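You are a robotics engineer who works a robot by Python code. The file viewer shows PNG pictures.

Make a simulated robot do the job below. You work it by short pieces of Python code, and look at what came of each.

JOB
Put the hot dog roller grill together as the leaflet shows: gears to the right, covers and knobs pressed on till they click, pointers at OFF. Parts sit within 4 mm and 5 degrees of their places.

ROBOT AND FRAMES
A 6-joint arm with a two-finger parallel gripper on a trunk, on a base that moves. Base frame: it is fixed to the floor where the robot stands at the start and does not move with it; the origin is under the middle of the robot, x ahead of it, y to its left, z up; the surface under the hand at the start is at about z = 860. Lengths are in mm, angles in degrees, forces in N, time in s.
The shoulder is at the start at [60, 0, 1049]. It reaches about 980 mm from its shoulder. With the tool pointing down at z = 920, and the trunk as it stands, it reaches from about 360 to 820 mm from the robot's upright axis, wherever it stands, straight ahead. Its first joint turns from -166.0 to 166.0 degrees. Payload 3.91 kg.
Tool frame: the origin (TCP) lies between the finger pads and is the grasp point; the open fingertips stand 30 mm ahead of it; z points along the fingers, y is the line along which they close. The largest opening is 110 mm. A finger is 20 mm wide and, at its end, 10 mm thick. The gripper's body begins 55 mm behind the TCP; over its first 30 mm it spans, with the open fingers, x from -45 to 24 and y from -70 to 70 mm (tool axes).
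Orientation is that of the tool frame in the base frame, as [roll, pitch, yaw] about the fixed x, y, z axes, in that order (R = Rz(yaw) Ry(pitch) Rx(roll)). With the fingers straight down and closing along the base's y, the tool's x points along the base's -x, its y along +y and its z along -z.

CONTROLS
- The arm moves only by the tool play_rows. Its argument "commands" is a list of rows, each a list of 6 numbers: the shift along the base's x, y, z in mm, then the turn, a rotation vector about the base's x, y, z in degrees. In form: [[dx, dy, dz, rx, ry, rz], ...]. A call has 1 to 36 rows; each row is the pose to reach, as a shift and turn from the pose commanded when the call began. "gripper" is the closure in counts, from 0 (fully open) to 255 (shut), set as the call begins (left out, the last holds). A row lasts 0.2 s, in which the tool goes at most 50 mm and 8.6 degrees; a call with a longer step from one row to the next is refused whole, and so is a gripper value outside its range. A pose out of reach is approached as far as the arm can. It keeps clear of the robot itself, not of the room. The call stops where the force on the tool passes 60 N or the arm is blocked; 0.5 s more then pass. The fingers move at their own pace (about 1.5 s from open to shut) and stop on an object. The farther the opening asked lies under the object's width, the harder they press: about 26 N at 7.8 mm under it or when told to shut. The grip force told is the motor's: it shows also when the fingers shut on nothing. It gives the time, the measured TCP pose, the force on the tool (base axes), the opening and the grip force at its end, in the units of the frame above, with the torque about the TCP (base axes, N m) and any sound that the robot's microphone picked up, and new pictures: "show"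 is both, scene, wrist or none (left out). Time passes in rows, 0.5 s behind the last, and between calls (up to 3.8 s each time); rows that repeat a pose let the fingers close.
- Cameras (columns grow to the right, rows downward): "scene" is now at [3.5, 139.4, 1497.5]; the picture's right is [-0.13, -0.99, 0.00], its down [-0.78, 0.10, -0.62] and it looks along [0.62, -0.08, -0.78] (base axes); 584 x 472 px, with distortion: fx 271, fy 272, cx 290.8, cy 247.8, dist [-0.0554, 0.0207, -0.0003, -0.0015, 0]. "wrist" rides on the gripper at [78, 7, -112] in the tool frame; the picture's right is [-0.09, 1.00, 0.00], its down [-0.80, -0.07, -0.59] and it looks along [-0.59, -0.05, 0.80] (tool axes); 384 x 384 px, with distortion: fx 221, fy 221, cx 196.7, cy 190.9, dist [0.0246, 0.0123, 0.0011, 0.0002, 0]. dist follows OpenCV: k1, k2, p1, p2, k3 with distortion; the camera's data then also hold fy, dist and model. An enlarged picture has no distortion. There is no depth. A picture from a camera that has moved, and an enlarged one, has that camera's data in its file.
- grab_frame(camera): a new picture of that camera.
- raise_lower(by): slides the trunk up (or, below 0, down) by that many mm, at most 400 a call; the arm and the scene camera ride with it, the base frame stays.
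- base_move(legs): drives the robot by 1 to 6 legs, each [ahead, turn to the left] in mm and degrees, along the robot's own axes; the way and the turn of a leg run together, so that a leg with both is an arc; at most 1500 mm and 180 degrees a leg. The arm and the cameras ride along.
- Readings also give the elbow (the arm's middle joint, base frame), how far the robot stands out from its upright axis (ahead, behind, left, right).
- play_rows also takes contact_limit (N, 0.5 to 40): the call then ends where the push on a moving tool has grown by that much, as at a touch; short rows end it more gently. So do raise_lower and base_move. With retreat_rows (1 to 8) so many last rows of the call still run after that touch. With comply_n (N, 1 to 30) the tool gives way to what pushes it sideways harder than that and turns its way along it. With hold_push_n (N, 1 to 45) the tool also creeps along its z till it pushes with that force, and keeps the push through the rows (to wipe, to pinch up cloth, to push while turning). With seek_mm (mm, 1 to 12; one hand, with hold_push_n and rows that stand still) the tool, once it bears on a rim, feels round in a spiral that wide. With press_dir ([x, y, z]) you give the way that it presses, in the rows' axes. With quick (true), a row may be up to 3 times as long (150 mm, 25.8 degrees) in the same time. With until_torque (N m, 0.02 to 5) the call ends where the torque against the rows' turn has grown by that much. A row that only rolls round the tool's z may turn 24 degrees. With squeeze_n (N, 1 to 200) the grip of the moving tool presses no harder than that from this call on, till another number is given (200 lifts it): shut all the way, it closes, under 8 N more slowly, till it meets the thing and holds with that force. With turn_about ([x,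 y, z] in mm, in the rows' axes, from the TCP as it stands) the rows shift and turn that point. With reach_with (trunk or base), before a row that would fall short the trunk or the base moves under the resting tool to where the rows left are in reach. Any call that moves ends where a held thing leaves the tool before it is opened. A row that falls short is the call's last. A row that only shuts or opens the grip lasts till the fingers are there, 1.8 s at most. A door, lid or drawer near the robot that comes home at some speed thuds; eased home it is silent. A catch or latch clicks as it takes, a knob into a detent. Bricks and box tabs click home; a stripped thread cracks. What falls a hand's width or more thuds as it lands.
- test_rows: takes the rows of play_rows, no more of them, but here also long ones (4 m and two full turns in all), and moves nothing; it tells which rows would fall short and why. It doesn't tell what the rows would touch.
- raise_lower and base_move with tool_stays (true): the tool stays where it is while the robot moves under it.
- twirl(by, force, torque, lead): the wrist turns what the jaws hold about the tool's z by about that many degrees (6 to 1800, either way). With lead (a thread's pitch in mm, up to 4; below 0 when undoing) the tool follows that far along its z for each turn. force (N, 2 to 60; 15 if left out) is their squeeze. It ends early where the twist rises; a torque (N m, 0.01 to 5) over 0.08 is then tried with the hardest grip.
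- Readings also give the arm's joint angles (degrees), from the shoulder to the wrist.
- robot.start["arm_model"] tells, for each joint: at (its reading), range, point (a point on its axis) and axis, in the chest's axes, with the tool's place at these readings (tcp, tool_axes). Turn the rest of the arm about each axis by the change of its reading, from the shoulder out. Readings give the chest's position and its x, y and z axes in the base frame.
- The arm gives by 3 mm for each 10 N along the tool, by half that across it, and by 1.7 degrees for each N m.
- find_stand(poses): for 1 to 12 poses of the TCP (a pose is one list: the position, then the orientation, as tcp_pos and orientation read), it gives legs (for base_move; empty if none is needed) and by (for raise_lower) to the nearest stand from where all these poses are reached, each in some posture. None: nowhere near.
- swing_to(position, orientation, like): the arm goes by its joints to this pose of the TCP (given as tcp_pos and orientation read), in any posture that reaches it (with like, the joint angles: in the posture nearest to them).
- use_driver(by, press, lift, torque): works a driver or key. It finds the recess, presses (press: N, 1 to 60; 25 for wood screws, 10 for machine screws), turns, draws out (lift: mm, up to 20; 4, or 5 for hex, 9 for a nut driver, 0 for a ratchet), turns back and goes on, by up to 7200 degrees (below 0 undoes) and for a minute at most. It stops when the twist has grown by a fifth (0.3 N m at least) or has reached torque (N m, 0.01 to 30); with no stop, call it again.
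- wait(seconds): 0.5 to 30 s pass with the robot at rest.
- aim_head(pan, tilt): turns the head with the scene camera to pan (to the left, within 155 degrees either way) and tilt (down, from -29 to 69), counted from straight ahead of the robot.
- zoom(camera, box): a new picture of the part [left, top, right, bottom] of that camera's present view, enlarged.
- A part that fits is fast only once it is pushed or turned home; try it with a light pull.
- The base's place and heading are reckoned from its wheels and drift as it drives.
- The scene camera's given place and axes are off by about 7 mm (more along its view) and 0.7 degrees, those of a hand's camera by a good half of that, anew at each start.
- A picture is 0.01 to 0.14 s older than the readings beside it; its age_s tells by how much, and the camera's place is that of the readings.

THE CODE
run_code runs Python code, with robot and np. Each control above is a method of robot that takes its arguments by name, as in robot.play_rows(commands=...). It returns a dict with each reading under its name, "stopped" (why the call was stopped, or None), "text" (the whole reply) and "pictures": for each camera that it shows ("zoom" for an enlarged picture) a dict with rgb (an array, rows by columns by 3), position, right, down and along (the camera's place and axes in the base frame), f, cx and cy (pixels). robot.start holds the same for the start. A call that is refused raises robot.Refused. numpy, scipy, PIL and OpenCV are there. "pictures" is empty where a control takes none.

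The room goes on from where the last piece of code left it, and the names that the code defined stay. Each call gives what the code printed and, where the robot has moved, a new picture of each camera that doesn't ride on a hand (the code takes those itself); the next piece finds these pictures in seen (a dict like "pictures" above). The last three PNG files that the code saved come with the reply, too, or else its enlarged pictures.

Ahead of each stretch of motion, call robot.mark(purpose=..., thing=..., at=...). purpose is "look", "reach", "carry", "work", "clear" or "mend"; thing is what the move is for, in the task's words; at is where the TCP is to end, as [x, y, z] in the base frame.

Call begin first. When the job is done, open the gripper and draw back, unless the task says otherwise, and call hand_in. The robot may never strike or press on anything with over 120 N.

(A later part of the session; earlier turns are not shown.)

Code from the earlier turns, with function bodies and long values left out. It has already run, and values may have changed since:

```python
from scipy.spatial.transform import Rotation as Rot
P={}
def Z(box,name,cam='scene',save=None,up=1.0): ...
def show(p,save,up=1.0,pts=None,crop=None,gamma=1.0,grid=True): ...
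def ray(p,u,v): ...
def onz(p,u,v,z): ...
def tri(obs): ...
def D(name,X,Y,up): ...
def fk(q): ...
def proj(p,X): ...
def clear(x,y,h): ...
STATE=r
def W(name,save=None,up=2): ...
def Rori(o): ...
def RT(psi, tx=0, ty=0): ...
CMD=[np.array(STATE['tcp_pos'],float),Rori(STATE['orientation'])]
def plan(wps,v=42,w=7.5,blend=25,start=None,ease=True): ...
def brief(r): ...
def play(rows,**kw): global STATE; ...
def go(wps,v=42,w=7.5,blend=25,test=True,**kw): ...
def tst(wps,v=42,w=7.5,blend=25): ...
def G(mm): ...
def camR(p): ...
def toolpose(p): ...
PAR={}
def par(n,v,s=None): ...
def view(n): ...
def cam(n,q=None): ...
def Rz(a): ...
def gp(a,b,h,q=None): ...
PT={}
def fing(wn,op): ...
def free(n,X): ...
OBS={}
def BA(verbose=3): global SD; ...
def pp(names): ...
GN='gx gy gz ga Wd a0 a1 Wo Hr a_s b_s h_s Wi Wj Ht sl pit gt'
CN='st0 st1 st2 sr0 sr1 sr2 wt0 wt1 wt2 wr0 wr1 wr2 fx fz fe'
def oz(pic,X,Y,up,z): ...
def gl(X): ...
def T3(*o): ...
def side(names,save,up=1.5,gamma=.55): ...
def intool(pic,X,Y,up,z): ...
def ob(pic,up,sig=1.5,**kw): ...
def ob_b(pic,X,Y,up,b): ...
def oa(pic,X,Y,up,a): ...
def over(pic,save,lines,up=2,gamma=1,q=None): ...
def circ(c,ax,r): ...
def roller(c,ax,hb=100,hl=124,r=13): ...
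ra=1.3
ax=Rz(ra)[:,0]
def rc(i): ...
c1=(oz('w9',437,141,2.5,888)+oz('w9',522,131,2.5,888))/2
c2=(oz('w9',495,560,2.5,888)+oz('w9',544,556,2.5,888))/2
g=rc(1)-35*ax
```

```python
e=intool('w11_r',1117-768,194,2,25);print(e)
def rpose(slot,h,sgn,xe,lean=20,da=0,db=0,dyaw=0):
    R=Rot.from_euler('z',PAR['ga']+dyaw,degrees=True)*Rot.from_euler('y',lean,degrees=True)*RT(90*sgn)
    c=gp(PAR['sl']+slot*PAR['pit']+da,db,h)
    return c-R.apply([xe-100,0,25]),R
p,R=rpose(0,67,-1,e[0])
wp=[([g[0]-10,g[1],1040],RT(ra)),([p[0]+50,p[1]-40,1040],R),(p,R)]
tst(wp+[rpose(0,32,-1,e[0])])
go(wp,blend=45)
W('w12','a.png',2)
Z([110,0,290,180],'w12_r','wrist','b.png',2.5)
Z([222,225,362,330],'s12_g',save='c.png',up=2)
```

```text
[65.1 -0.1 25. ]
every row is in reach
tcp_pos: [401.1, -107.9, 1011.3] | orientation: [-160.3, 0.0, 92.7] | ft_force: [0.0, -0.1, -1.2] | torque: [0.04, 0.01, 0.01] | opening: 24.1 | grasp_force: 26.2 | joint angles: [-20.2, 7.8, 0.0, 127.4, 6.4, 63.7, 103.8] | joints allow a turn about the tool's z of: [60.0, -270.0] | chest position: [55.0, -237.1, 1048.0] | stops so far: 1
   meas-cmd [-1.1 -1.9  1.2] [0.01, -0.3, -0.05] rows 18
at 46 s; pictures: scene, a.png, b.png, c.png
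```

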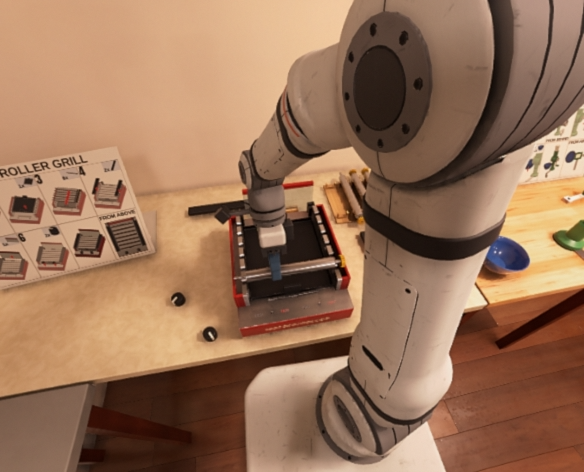

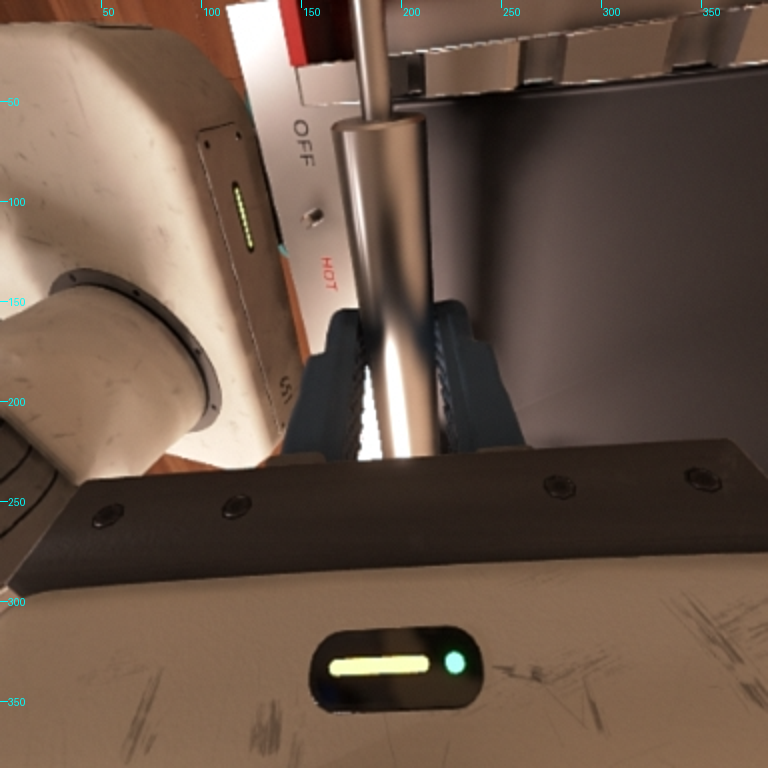

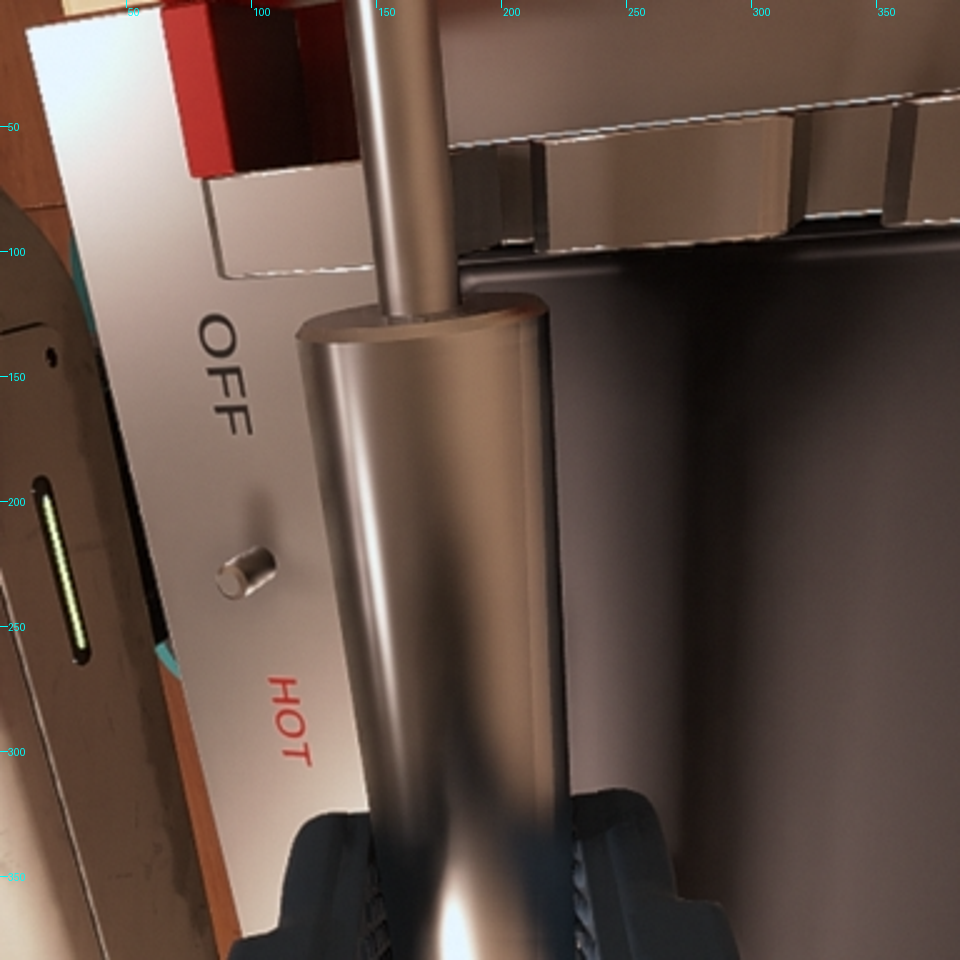

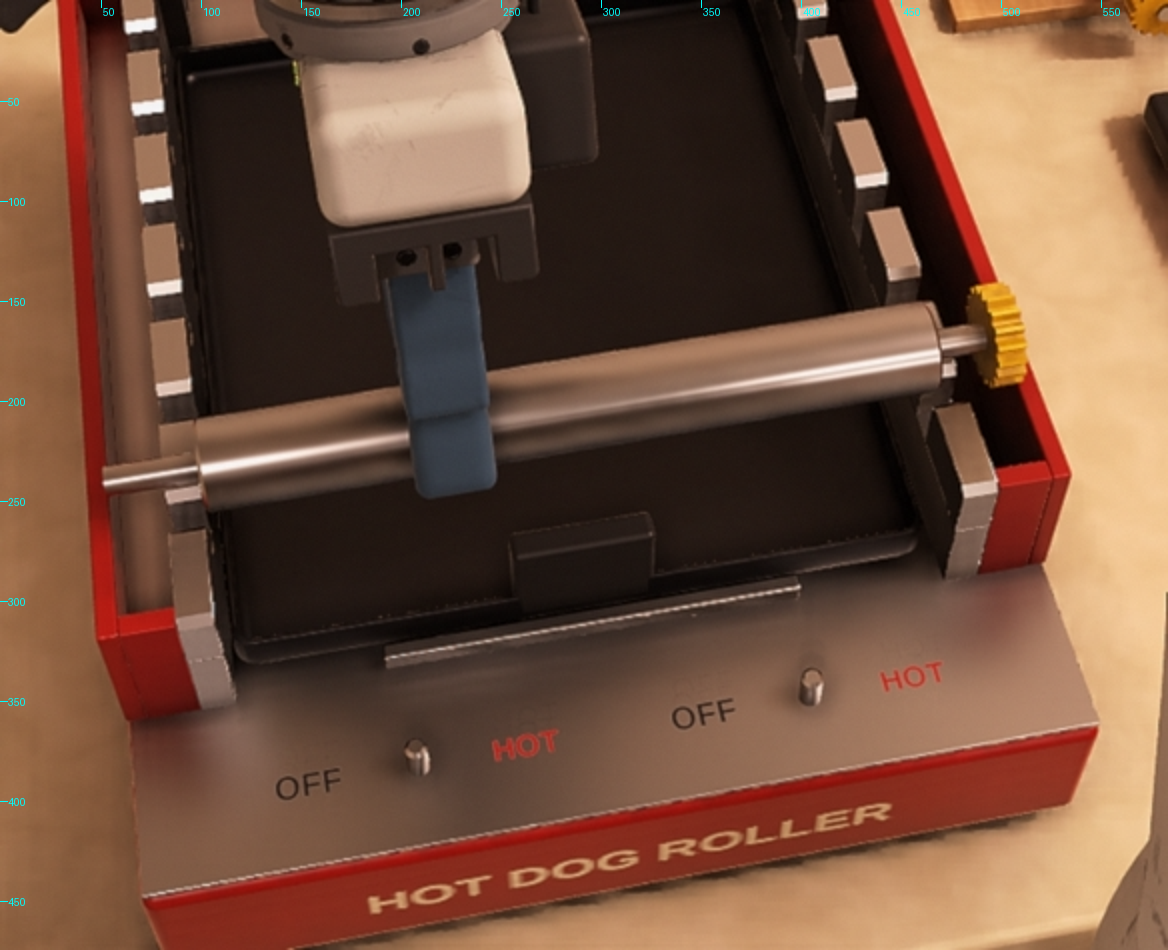

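```python
ob('w12_r',2.5,2,shL=(230,584),FL=(26,30),L1fo=(545,141),L1fi=(548,252),L2fo=(916,100),L2fi=(909,224),L1bo=(779,115),L1bi=(775,235))
ob('s12_g',2,FL=(142,896),FR=(1099,722),wLt=(96,639),wRt=(1071,474))
ob('s12_g',2,2,h1=(199,468));ob('w12_r',2.5,2,h1=(422,315))
BA(5);pp(GN);pp(CN)
h=gl(PT['h1'](PAR));print(h,intool('w12_r',422,315,2.5,25))
gz=PAR['gz']
print(gl(oz('s12_g',103,480,2,gz+h[2])),gl(oz('s12_g',941,343,2,gz+h[2])))
print(gl(toolpose(P['w12'])[0]),gl(CMD[0]))
```

```text
cost 237 492
w_front {'FL': [5.2, 1.1]}
w2_cov2 {'FR': [5.3, 0.9]}
w12_r {'L2fo': [6.6, -0.7], 'L1bo': [-9.0, 1.1], 'L1bi': [-11.0, 0.5]}
gx=309.43±0.36, gy=-145.32±0.17, gz=919.50±0.67, ga=2.75±0.04, Wd=131.57±0.16, a0=51.17±0.15, a1=299.57±0.39, Wo=132.28±0.12, Hr=47.84±0.27, a_s=22.96±0.15, b_s=55.11±0.08, h_s=11.09±0.32, Wi=102.24±0.09, Wj=111.88±0.10, Ht=47.80±0.28, sl=86.02±0.18, pit=36.03±0.04, gt=6.89±0.05
st0=3.99±0.53, st1=2.23±0.69, st2=6.60±1.25, sr0=-0.04±0.06, sr1=-0.17±0.05, sr2=0.65±0.04, wt0=-2.22±0.33, wt1=-1.18±0.45, wt2=1.92±0.70, wr0=0.27±0.08, wr1=0.06±0.07, wr2=0.18±0.07, fx=9.87±0.11, fz=29.88±0.49, fe=1.06±0.09
[85.4 99.4 68. ] [64.9 -0.3 25. ]
[ 86.4 125.3  68. ] [  86.9 -103.9   68. ]
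[93.6 34.7 90.7] [94.5 34.8 90.6]
at 46 s; pictures: none, as the robot has not moved
```

```python
for k in('L1bo','L1bi','L2fo'):del OBS['w12_r'][k]
def lower(slot,sgn,xe,lean=20,**k):
    p,R=rpose(slot,31,sgn,xe,lean,**k)
    return play(plan([(p,R)],v=5),contact_limit=5)
r=lower(0,-1,65.0,db=.2)
W('w13');print(gl(toolpose(P['w13'])[0]),gl(CMD[0]))
Z([222,225,362,330],'s13_g',save='c.png',up=2)
```

```text
tcp_pos: [402.4, -105.4, 974.8] | orientation: [-160.3, 0.0, 92.8] | ft_force: [0.8, -0.6, -1.2] | torque: [0.07, -0.03, 0.01] | opening: 24.1 | grasp_force: 26.3 | joint angles: [-20.4, 11.7, 0.0, 129.5, 6.8, 57.7, 103.1] | joints allow a turn about the tool's z of: [70.0, -270.0] | chest position: [55.0, -237.2, 1048.0] | stops so far: 1
   meas-cmd [0.2 0.2 0.8] [0.01, -0.3, 0.05] rows 10
[92.6 36.6 55.6] [94.6 35.2 54.5]
at 49 s; pictures: scene, c.png
```

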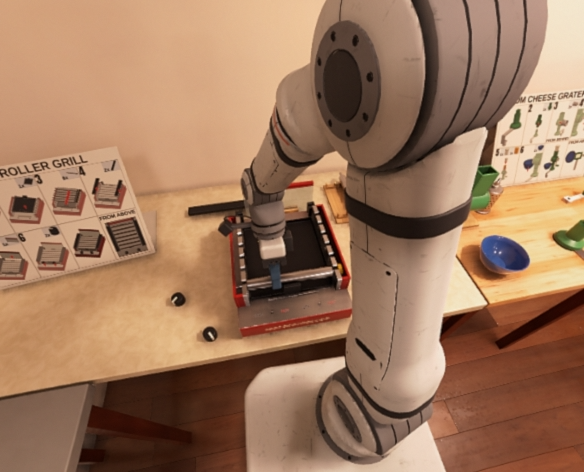

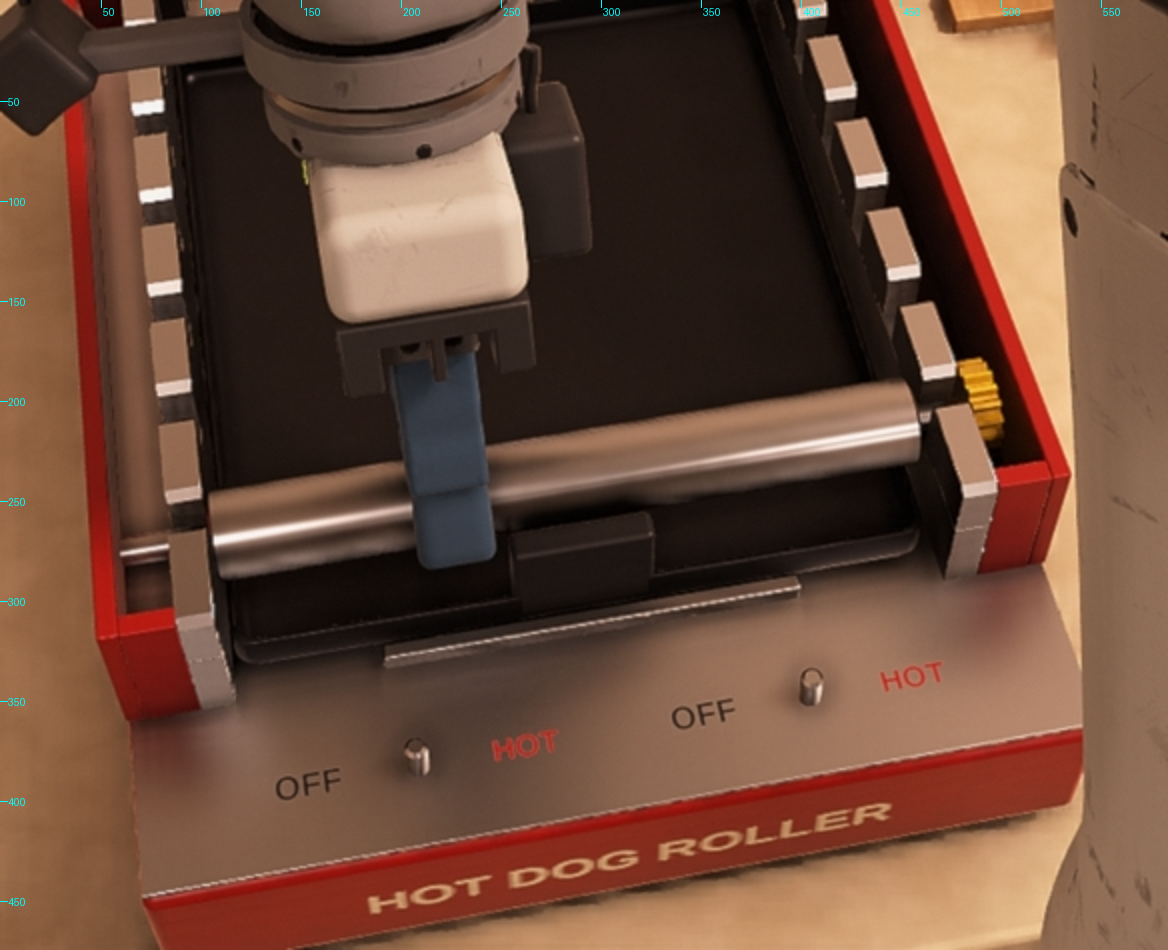

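```python
NV=[14]
def nv():
    NV[0]+=1;return NV[0]
def release(thing,op=29.5,d=25):
    up=-CMD[1].apply([0,0,d])
    robot.mark(purpose='clear',thing=thing,at=list(CMD[0]+up))
    play([[0]*6,[0]*6,list(up*.35)+[0]*3,list(up)+[0]*3],gripper=G(op))
def pick(i,off=35):
    g=rc(i)-off*ax
    robot.mark(purpose='reach',thing=f'roller {i}',at=[g[0],g[1],913])
    c=CMD[0]
    wp=[([c[0]+15,c[1]-15,1035],None),([g[0]-25,g[1]+5,1030],RT(ra)),([g[0]+1,g[1],955],RT(ra)),([g[0]+1,g[1],913],RT(ra))]
    rows=plan(wp,blend=45);t=robot.test_rows(commands=rows.round(2).tolist())['text'];assert t.startswith('every'),t
    r=play(rows,gripper=G(36));assert not r['stopped'] and np.linalg.norm(r['ft_force'])<5
    r=play([[0]*6],gripper=255);assert 22<r['opening']<26
    n=nv();Z([110,0,290,180],f'w{n}_r','wrist')
    return g,n
def carry(i,g,slot,sgn,xe=65,lean=20):
    p,R=rpose(slot,67,sgn,xe,lean)
    robot.mark(purpose='carry',thing=f'roller {i}',at=list(rpose(slot,32,sgn,xe,lean)[0]))
    wp=[([g[0],g[1],960],RT(ra)),([g[0]-30,g[1]+10,1050],RT(ra)),([p[0]+15,p[1]-25,1050],R),(p,R)]
    rows=plan(wp,blend=40);t=robot.test_rows(commands=rows.round(2).tolist())['text'];assert t.startswith('every'),t
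    r=play(rows)
    n=nv();Z([110,0,290,180],f'w{n}_r','wrist');Z([222,195,362,320],f's{n}_g')
    t,Rm=toolpose(P[f'w{n}_r']);print('roller centre',gl(t+Rm@[xe-100,0,25]),gl(np.array(r['tcp_pos'])+Rori(r['orientation']).apply([xe-100,0,25])))
    L=roller(t+Rm@[xe-100,0,25],Rm[:,0],100,125,12.5)
    teeth=[[PT[f'{S}{k}{c}'](PAR) for c in('fi','fo','bo','bi','fi')] for S in'LR' for k in range(1,6)]
    over(f'w{n}_r','a.png',L+teeth,2)
    over(f's{n}_g','b.png',roller(gp(PAR['sl']+slot*PAR['pit'],0,67),Rz(PAR['ga'])[:,1],100,125,12.5),2)
    return n
release('roller 1')
g,n=pick(2);carry(2,g,1,+1)
```

```text
tcp_pos: [409.5, -105.3, 997.2] | orientation: [-159.9, 0.0, 92.7] | ft_force: [-0.1, 0.6, -0.5] | torque: [-0.02, 0.01, 0.01] | opening: 29.1 | grasp_force: 0.1 | joint angles: [-19.9, 10.5, 0.0, 126.6, 6.6, 62.3, 103.2] | joints allow a turn about the tool's z of: [70.0, -270.0] | chest position: [55.0, -237.1, 1048.0] | stops so far: 1
   meas-cmd [-1.2 -0.1 -0.3] [-0.0, 0.1, -0.05] rows 4
tcp_pos: [691.5, -389.6, 912.8] | orientation: [-180.0, 0.2, -178.9] | ft_force: [-0.2, -0.1, 0.5] | torque: [-0.02, 0.02, 0.02] | opening: 36.0 | grasp_force: 0.0 | joint angles: [15.1, 40.8, 0.0, 89.0, 0.1, 50.1, -16.2] | joints allow a turn about the tool's z of: [180.0, -150.0] | chest position: [55.0, -237.2, 1048.0] | stops so far: 1
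   meas-cmd [-2.2  0.  -0.2] [0.0, -0.2, -0.2] rows 18
tcp_pos: [691.7, -389.4, 912.6] | orientation: [-180.0, 0.2, -178.8] | ft_force: [-0.2, 1.3, -0.8] | mean force: [-0.05, 0.14, -0.16] | torque: [0.03, -0.05, 0.01] | opening: 24.4 | grasp_force: 26.0 | joint angles: [15.1, 40.8, 0.0, 89.0, 0.1, 50.0, -16.2] | joints allow a turn about the tool's z of: [180.0, -150.0] | chest position: [55.1, -237.1, 1048.0] | stops so far: 1
   meas-cmd [-2.   0.2 -0.4] [0.0, -0.2, -0.1] rows 1
tcp_pos: [439.1, -174.4, 1011.1] | orientation: [159.9, -0.2, -87.4] | ft_force: [0.1, -0.3, -1.2] | torque: [-0.04, -0.02, 0.03] | opening: 24.4 | grasp_force: 26.4 | joint angles: [-9.2, 10.6, 0.0, 123.9, 2.3, 65.3, -84.5] | joints allow a turn about the tool's z of: [250.0, -80.0] | chest position: [54.9, -237.2, 1048.1] | stops so far: 1
   meas-cmd [-2.5 -0.4  1.1] [-0.2, 0.09, -0.15] rows 19
roller centre [121.2  -0.3  67. ] [119.6  -0.3  68. ]
at 59 s; pictures: scene, a.png, b.png
```

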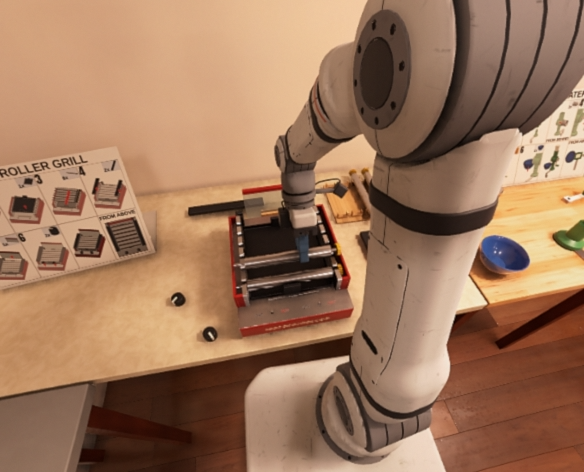

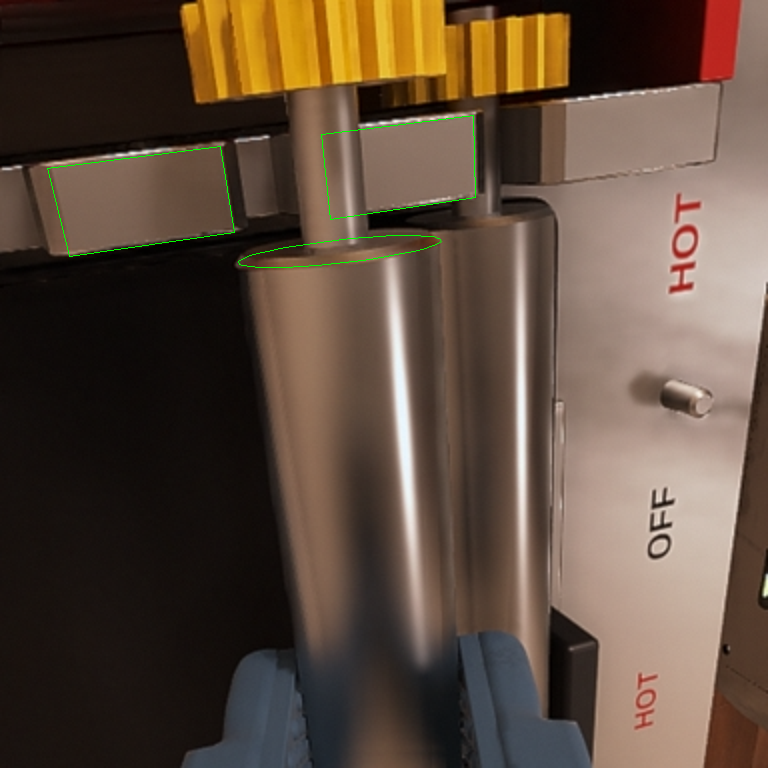

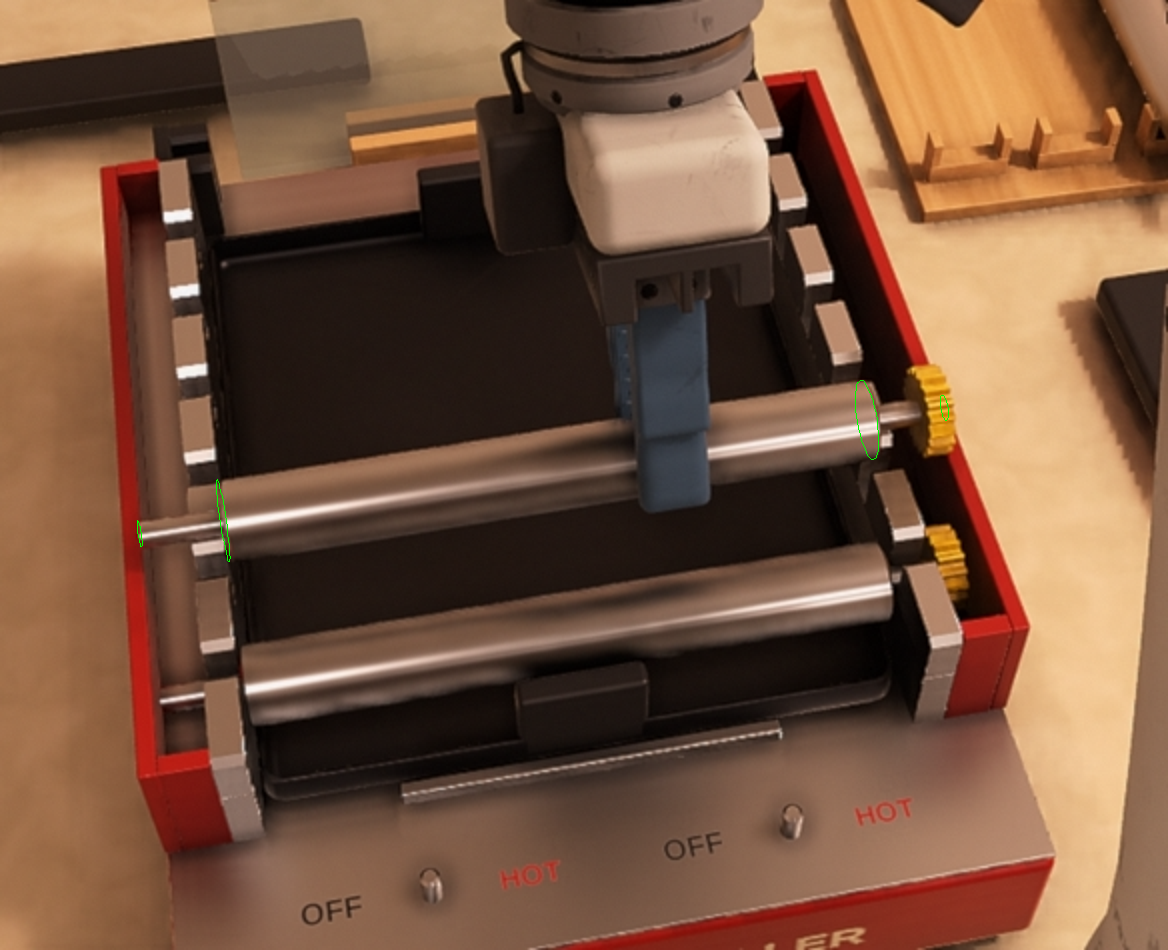

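```python
def seat(i,slot,sgn,xe=65,lean=20,**k):
    r=lower(slot,sgn,xe,lean,**k)
    c=gl(np.array(r['tcp_pos'])+Rori(r['orientation']).apply([xe-100,0,25]));print('seated centre',c)
    assert c[2]<35 and np.linalg.norm(r['ft_force'])<9
    release(f'roller {i}')
seat(2,1,1,da=.8,db=.2)
g,n=pick(3);carry(3,g,2,-1)
```

```text
tcp_pos: [440.7, -174.7, 975.0] | orientation: [160.1, -0.2, -87.6] | ft_force: [-1.1, -0.4, -2.1] | torque: [-0.05, -0.02, -0.01] | opening: 24.4 | grasp_force: 26.0 | joint angles: [-9.1, 14.3, 0.0, 125.8, 2.5, 59.7, -84.8] | joints allow a turn about the tool's z of: [250.0, -80.0] | chest position: [55.0, -237.1, 1048.0] | stops so far: 1
   meas-cmd [-1.7 -0.9  1. ] [-0.2, -0.11, -0.35] rows 10
seated centre [121.4  -0.7  31.9]
tcp_pos: [449.0, -173.1, 998.3] | orientation: [160.1, -0.2, -87.6] | ft_force: [0.1, -0.1, 0.2] | torque: [0.03, 0.03, 0.02] | opening: 29.5 | grasp_force: 0.1 | joint angles: [-9.1, 12.8, 0.0, 123.1, 2.4, 63.9, -84.6] | joints allow a turn about the tool's z of: [250.0, -80.0] | chest position: [54.9, -237.1, 1048.0] | stops so far: 1
   meas-cmd [-1.9  0.3  0.8] [-0.2, -0.11, -0.35] rows 4
tcp_pos: [694.8, -436.6, 912.1] | orientation: [-179.9, 0.0, -178.8] | ft_force: [-0.6, -0.4, -0.1] | torque: [0.01, 0.03, -0.01] | opening: 36.4 | grasp_force: 0.1 | joint angles: [19.1, 42.8, 0.0, 85.5, 0.0, 51.7, -20.3] | joints allow a turn about the tool's z of: [190.0, -150.0] | chest position: [55.0, -237.2, 1048.0] | stops so far: 1
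   meas-cmd [-0.1 -0.7 -0.9] [-0.1, -0.0, -0.1] rows 18
tcp_pos: [694.9, -436.6, 912.4] | orientation: [-179.9, 0.0, -178.7] | ft_force: [0.4, -1.5, -0.4] | mean force: [-0.11, -0.5, -0.01] | torque: [-0.01, 0.01, -0.02] | opening: 24.0 | grasp_force: 25.9 | joint angles: [19.1, 42.8, 0.0, 85.4, 0.0, 51.7, -20.3] | joints allow a turn about the tool's z of: [190.0, -150.0] | chest position: [55.1, -237.3, 1048.0] | stops so far: 1
   meas-cmd [-0.  -0.7 -0.6] [-0.1, -0.0, 0.0] rows 1
tcp_pos: [473.6, -103.0, 1009.6] | orientation: [-160.1, -0.1, 92.7] | ft_force: [0.3, -1.0, -1.0] | torque: [0.09, 0.01, -0.04] | opening: 24.0 | grasp_force: 26.2 | joint angles: [-17.5, 16.3, 0.0, 115.6, 5.6, 67.4, 101.8] | joints allow a turn about the tool's z of: [70.0, -270.0] | chest position: [54.9, -237.2, 1048.1] | stops so far: 1
   meas-cmd [-0.6 -0.6 -0.4] [0.1, -0.1, -0.05] rows 18
roller centre [156.4  -0.6  67.2] [157.5  -0.6  66.5]
at 72 s; pictures: scene, a.png, b.png
```

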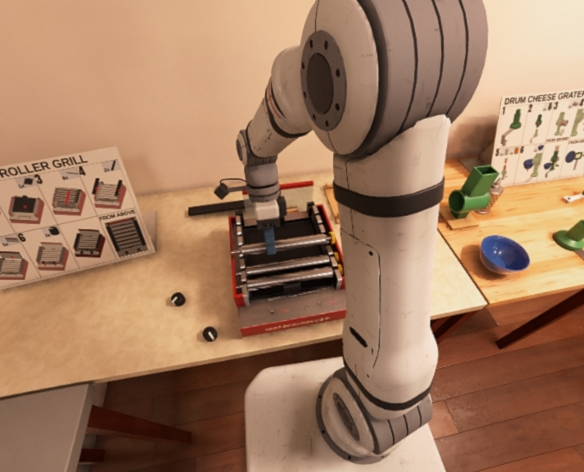

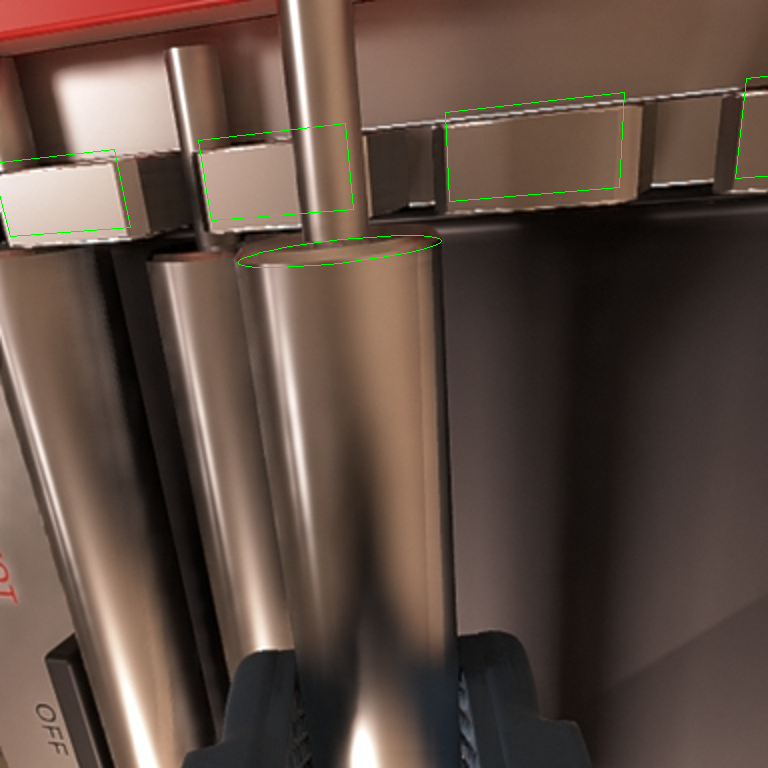

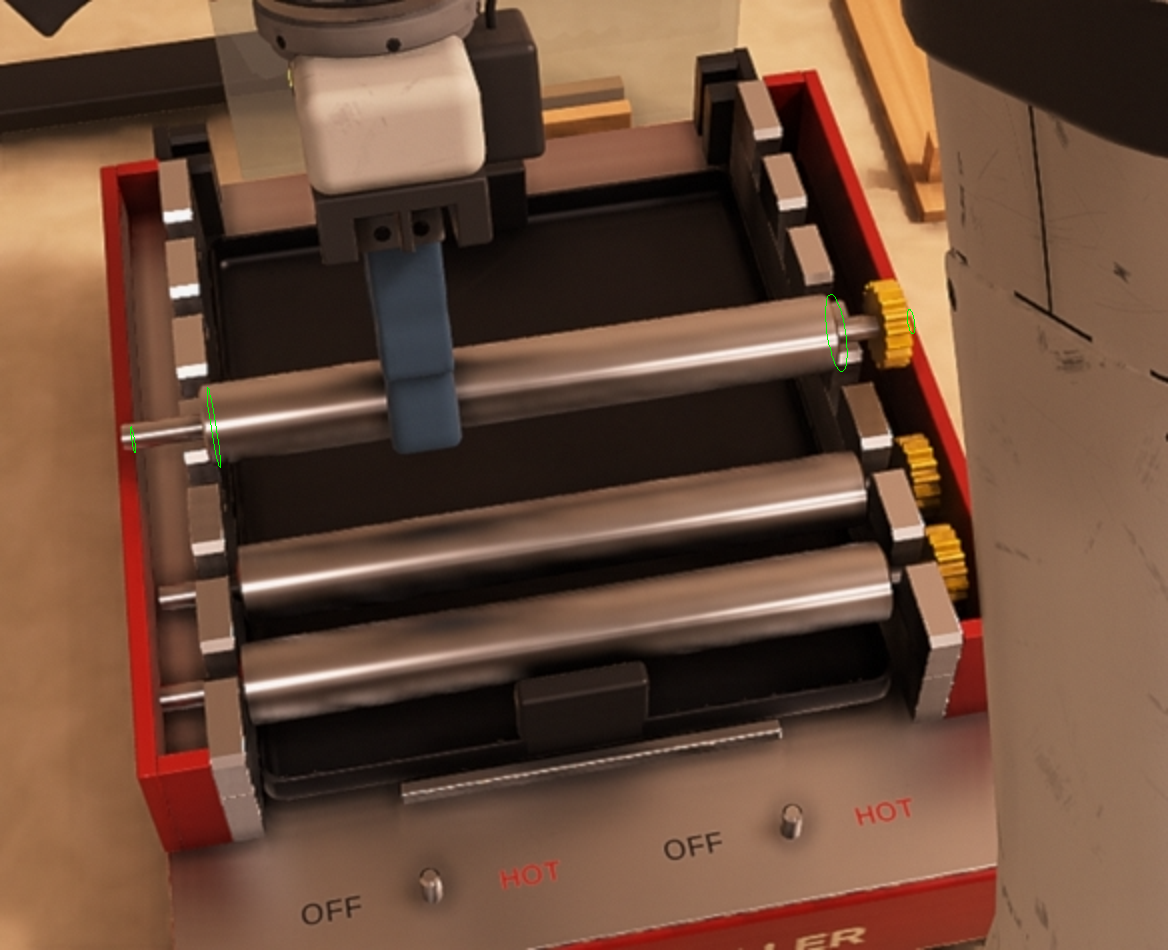

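```python
def lower(slot,sgn,xe,lean=20,**k):
    return play(plan([rpose(slot,62,sgn,xe,lean,**k),rpose(slot,30.7,sgn,xe,lean,**k)],v=5,blend=2),contact_limit=5)
seat(3,2,-1,da=.6,db=-1.3)
g,n=pick(4);carry(4,g,3,-1)
```

```text
tcp_pos: [473.4, -104.9, 975.6] | orientation: [-160.1, -0.1, 92.7] | ft_force: [-0.6, -0.1, -2.3] | torque: [0.07, -0.06, -0.01] | opening: 24.0 | grasp_force: 26.4 | joint angles: [-17.2, 19.6, 0.0, 117.6, 5.7, 62.2, 101.0] | joints allow a turn about the tool's z of: [70.0, -270.0] | chest position: [55.1, -237.1, 1048.0] | stops so far: 1
   meas-cmd [-1.5 -1.3  1.9] [0.1, -0.1, -0.05] rows 10
seated centre [157.2  -2.4  32.5]
tcp_pos: [481.0, -101.9, 997.8] | orientation: [-160.1, -0.1, 92.7] | ft_force: [-0.4, -0.8, 0.9] | torque: [0.02, -0.02, -0.01] | opening: 29.3 | grasp_force: 0.0 | joint angles: [-17.1, 18.2, 0.0, 115.0, 5.4, 66.1, 101.4] | joints allow a turn about the tool's z of: [70.0, -270.0] | chest position: [55.1, -237.1, 1048.0] | stops so far: 1
   meas-cmd [-2.4  1.3  0.6] [0.1, -0.1, -0.05] rows 4
tcp_pos: [693.9, -482.8, 912.6] | orientation: [179.9, 0.0, -178.7] | ft_force: [-0.6, 1.6, -0.8] | torque: [0.03, -0.01, -0.01] | opening: 36.2 | grasp_force: 0.0 | joint angles: [23.2, 45.0, 0.0, 81.0, 0.1, 54.0, -24.4] | joints allow a turn about the tool's z of: [190.0, -140.0] | chest position: [55.1, -237.1, 1048.0] | stops so far: 1
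   meas-cmd [-2.4  0.1 -0.4] [0.1, 0.0, -0.0] rows 18
tcp_pos: [694.3, -484.6, 912.2] | orientation: [179.8, 0.0, -178.7] | ft_force: [0.2, -1.0, 0.2] | mean force: [0.16, 0.16, -0.03] | torque: [0.02, 0.0, 0.01] | opening: 23.9 | grasp_force: 26.1 | joint angles: [23.3, 45.1, 0.0, 81.0, 0.1, 54.0, -24.5] | joints allow a turn about the tool's z of: [190.0, -140.0] | chest position: [55.1, -237.2, 1048.0] | stops so far: 1
   meas-cmd [-2.  -1.7 -0.8] [0.2, 0.0, -0.0] rows 1
tcp_pos: [507.5, -100.5, 1009.6] | orientation: [-160.0, 0.1, 92.9] | ft_force: [0.6, -0.8, -2.0] | torque: [0.02, 0.03, -0.03] | opening: 23.9 | grasp_force: 26.3 | joint angles: [-16.6, 20.4, 0.0, 109.5, 4.9, 69.6, 101.4] | joints allow a turn about the tool's z of: [70.0, -270.0] | chest position: [55.2, -237.1, 1048.1] | stops so far: 1
   meas-cmd [-2.7  0.1 -0.4] [-0.1, -0.0, 0.15] rows 18
roller centre [190.5   2.7  65.9] [191.5   0.2  66.7]
at 85 s; pictures: scene, a.png, b.png
```

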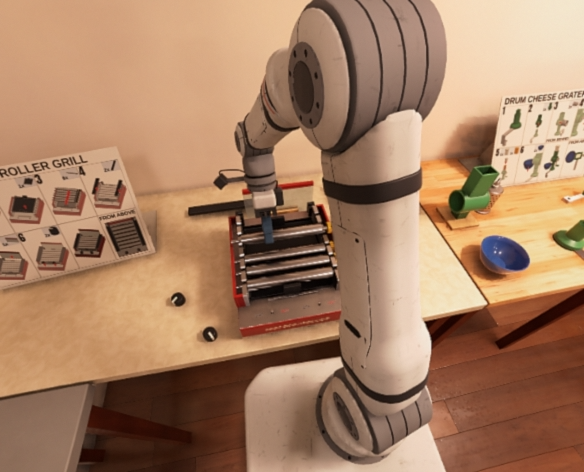

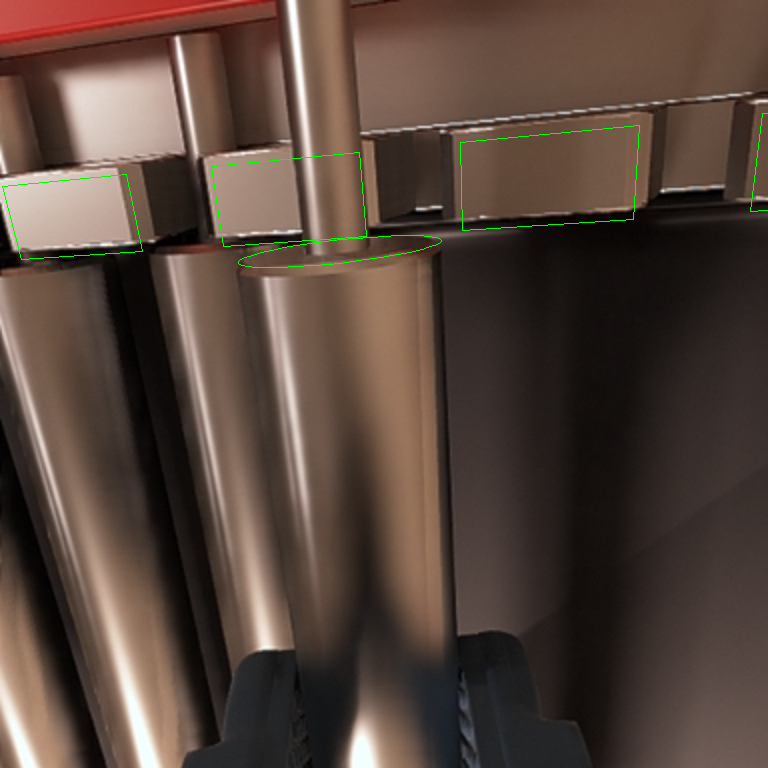

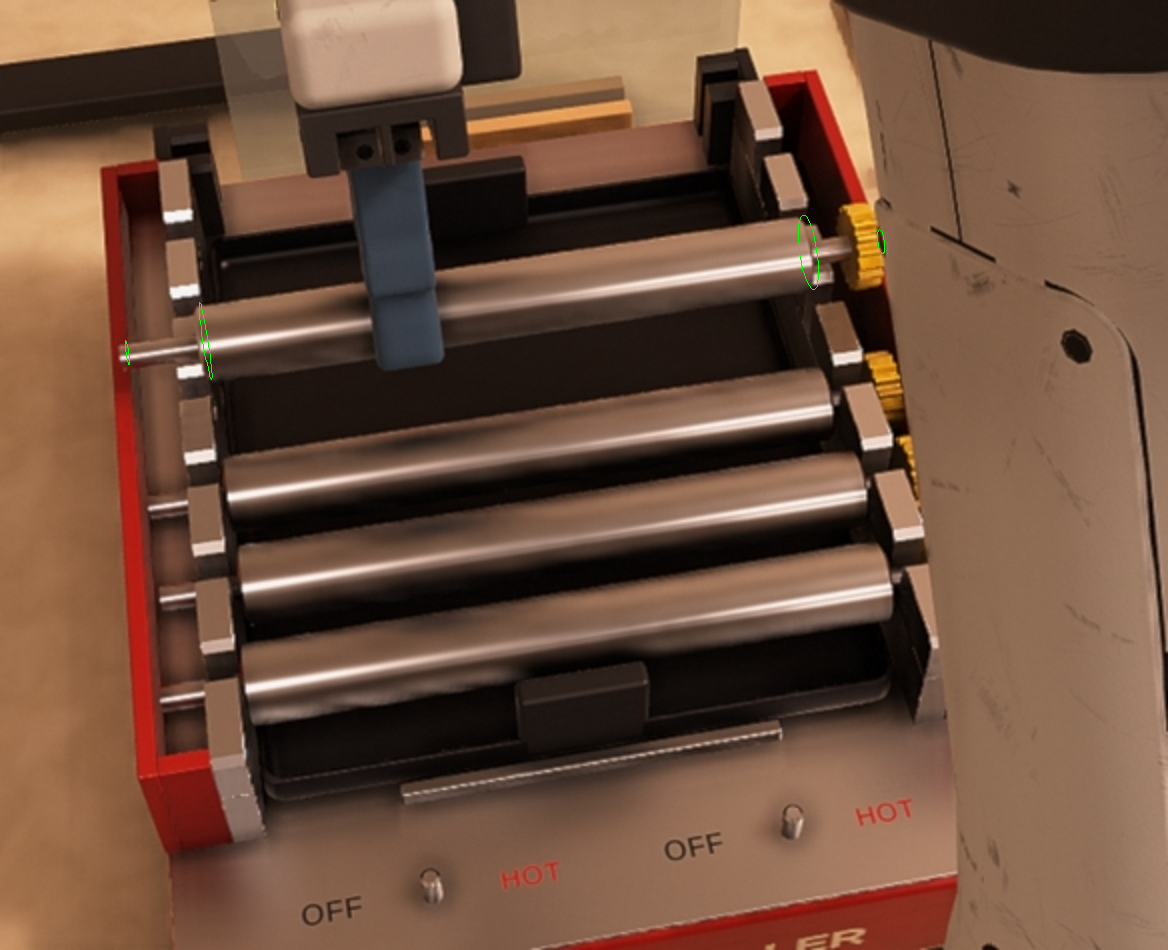

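```python
seat(4,3,-1,da=1.7,db=-.8)
g,n=pick(5);carry(5,g,4,+1)
```

```text
tcp_pos: [511.9, -100.9, 988.5] | orientation: [-160.0, 0.1, 92.9] | ft_force: [-0.5, -0.5, -1.6] | torque: [0.03, 0.02, -0.01] | opening: 23.9 | grasp_force: 25.8 | joint angles: [-16.5, 22.5, 0.0, 110.0, 4.9, 67.1, 101.0] | joints allow a turn about the tool's z of: [70.0, -270.0] | chest position: [55.2, -237.1, 1048.0] | stops so far: 1 | stopped in row 7: the force on the tool changed by as much as was asked; the commanded pose now lies on the row's line, as far along as the tool got
   meas-cmd [0. 0. 0.] [0.0, 0.0, 0.0] rows 10
seated centre [195.9  -0.4  45.6]
Traceback (most recent call last):
  File "code42", line 2, in <module>
    seat(4,3,-1,da=1.7,db=-.8)
    ~~~~^^^^^^^^^^^^^^^^^^^^^^
  File "code40", line 5, in seat
    assert c[2]<35 and np.linalg.norm(r['ft_force'])<9
           ^^^^^^^^^^^^^^^^^^^^^^^^^^^^^^^^^^^^^^^^^^^
AssertionError
at 87 s; pictures: scene
```

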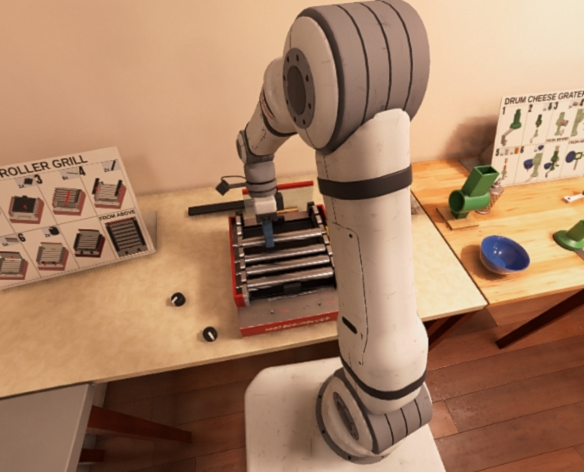

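```python
n=nv();Z([110,0,290,180],f'w{n}_r','wrist');Z([222,215,342,300],f's{n}_g')
t,Rm=toolpose(P[f'w{n}_r']);print(gl(t+Rm@[-35,0,25]))
teeth=[[PT[f'{S}{k}{c}'](PAR) for c in('fi','fo','bo','bi','fi')] for S in'LR' for k in range(1,6)]
over(f'w{n}_r','a.png',roller(t+Rm@[-35,0,25],Rm[:,0],100,125,12.5)+teeth,2)
over(f's{n}_g','b.png',roller(gp(PAR['sl']+3*PAR['pit'],0,45.3),Rz(PAR['ga'])[:,1],100,125,12.5)+teeth,2)
```

```text
[194.7   1.7  45.8]
at 87 s; pictures: a.png, b.png
```

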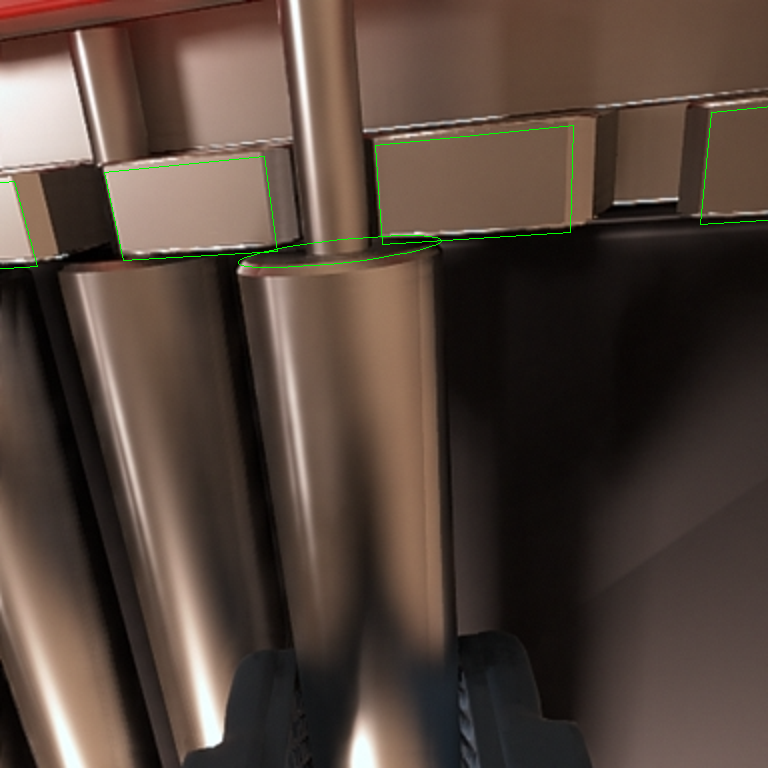

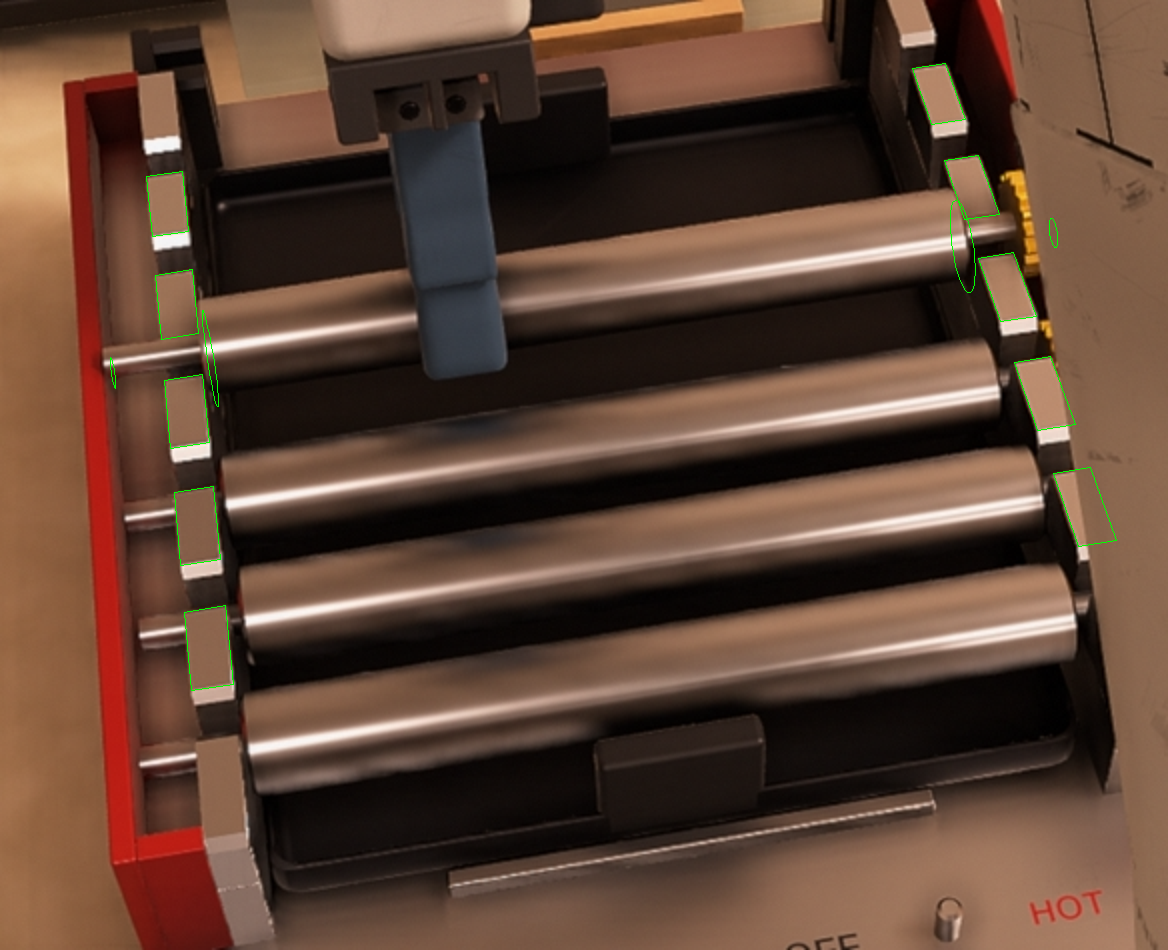

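```python
def play(rows,**kw):
    global STATE
    rows=np.array(rows,float)
    r=robot.play_rows(commands=np.round(rows,3).tolist(),**kw); STATE=r
    m=np.array(r['tcp_pos'],float)
    if "row's line" in r['text']:
        K=np.vstack([np.zeros(6),rows]);ss=np.linspace(0,len(rows),50*len(rows)+1)
        Kd=np.array([np.interp(ss,np.arange(len(K)),K[:,j]) for j in range(6)]).T
        k=Kd[np.argmin(np.linalg.norm(CMD[0]+Kd[:,:3]-m,axis=1))]
        CMD[0]=CMD[0]+k[:3];CMD[1]=Rot.from_rotvec(k[3:],degrees=True)*CMD[1]
    elif r['stopped'] or 'commanded pose' in r['text'] or 'hold_push_n' in kw or 'comply_n' in kw:
        CMD[0]=m;CMD[1]=Rori(r['orientation'])
    else:
        CMD[0]=CMD[0]+rows[-1,:3];CMD[1]=Rot.from_rotvec(rows[-1,3:],degrees=True)*CMD[1]
    brief(r)
    print('   meas-cmd',m-CMD[0],np.round((Rori(r['orientation'])*CMD[1].inv()).as_rotvec(degrees=True),2).tolist(),'rows',len(rows))
    return r
def brief(r):
    t=r['text'].split('\n'); skip=('elbow','trunk travel','robot x','stands out','chest axes','head pan','clock','joints allow','stops so')
    print(' | '.join(l for l in t if not l.startswith(skip)))
CMD[0],CMD[1]=rpose(3,45.9,-1,65,da=1.7,db=-.8)
r=play(plan([rpose(3,43.5,-1,65,da=.1,db=-1),rpose(3,30.7,-1,65,da=.1,db=-1)],v=4,blend=1),contact_limit=7)
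c=gl(np.array(r['tcp_pos'])+Rori(r['orientation']).apply([-35,0,25]));print(c);assert c[2]<35
release('roller 4')
g,n=pick(5);carry(5,g,4,+1)
```

```text
tcp_pos: [509.4, -101.7, 973.9] | orientation: [-160.0, 0.1, 92.9] | ft_force: [-0.4, -0.1, -1.8] | torque: [0.04, 0.01, -0.01] | opening: 23.9 | grasp_force: 26.0 | joint angles: [-16.5, 23.7, 0.0, 111.1, 5.0, 64.8, 100.8] | chest position: [55.1, -237.1, 1048.0]
   meas-cmd [-0.9 -0.1  0.2] [-0.1, -0.0, 0.15] rows 6
[193.4  -1.1  31. ]
tcp_pos: [517.6, -101.9, 997.7] | orientation: [-160.1, 0.1, 93.0] | ft_force: [-0.3, 0.0, -0.4] | torque: [0.01, 0.02, 0.0] | opening: 29.1 | grasp_force: 0.1 | joint angles: [-16.1, 22.5, 0.0, 108.3, 4.7, 68.7, 100.8] | chest position: [55.0, -237.1, 1048.0]
   meas-cmd [-1.3 -0.7  0.5] [-0.09, -0.1, 0.25] rows 4
tcp_pos: [695.7, -532.0, 912.8] | orientation: [179.8, 0.1, -178.9] | ft_force: [0.1, 0.4, -0.3] | torque: [-0.03, -0.02, 0.0] | opening: 36.0 | grasp_force: 0.0 | joint angles: [27.1, 48.0, 0.0, 75.2, 0.2, 56.8, -28.2] | chest position: [55.0, -237.2, 1048.0]
   meas-cmd [-1.8 -1.  -0.2] [0.2, -0.1, -0.2] rows 18
tcp_pos: [695.8, -531.7, 912.5] | orientation: [179.8, 0.1, -178.9] | ft_force: [-0.4, 0.7, -0.2] | mean force: [0.16, 0.6, 0.04] | torque: [0.01, 0.0, 0.03] | opening: 24.2 | grasp_force: 26.1 | joint angles: [27.1, 48.0, 0.0, 75.2, 0.2, 56.8, -28.3] | chest position: [55.1, -237.2, 1048.0]
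   meas-cmd [-1.7 -0.7 -0.5] [0.2, -0.1, -0.2] rows 1
tcp_pos: [548.3, -167.5, 1011.2] | orientation: [160.0, -0.2, -87.4] | ft_force: [-0.4, -0.3, -0.3] | torque: [-0.05, -0.02, 0.01] | opening: 24.1 | grasp_force: 26.3 | joint angles: [-7.8, 23.3, 0.0, 104.5, 1.9, 72.3, -85.5] | chest position: [55.1, -237.2, 1048.0]
   meas-cmd [-1.2  1.3  1.2] [-0.2, -0.01, -0.15] rows 19
roller centre [227.9  -0.6  68.3] [229.1   1.3  68.1]
at 99 s; pictures: scene, a.png, b.png
```

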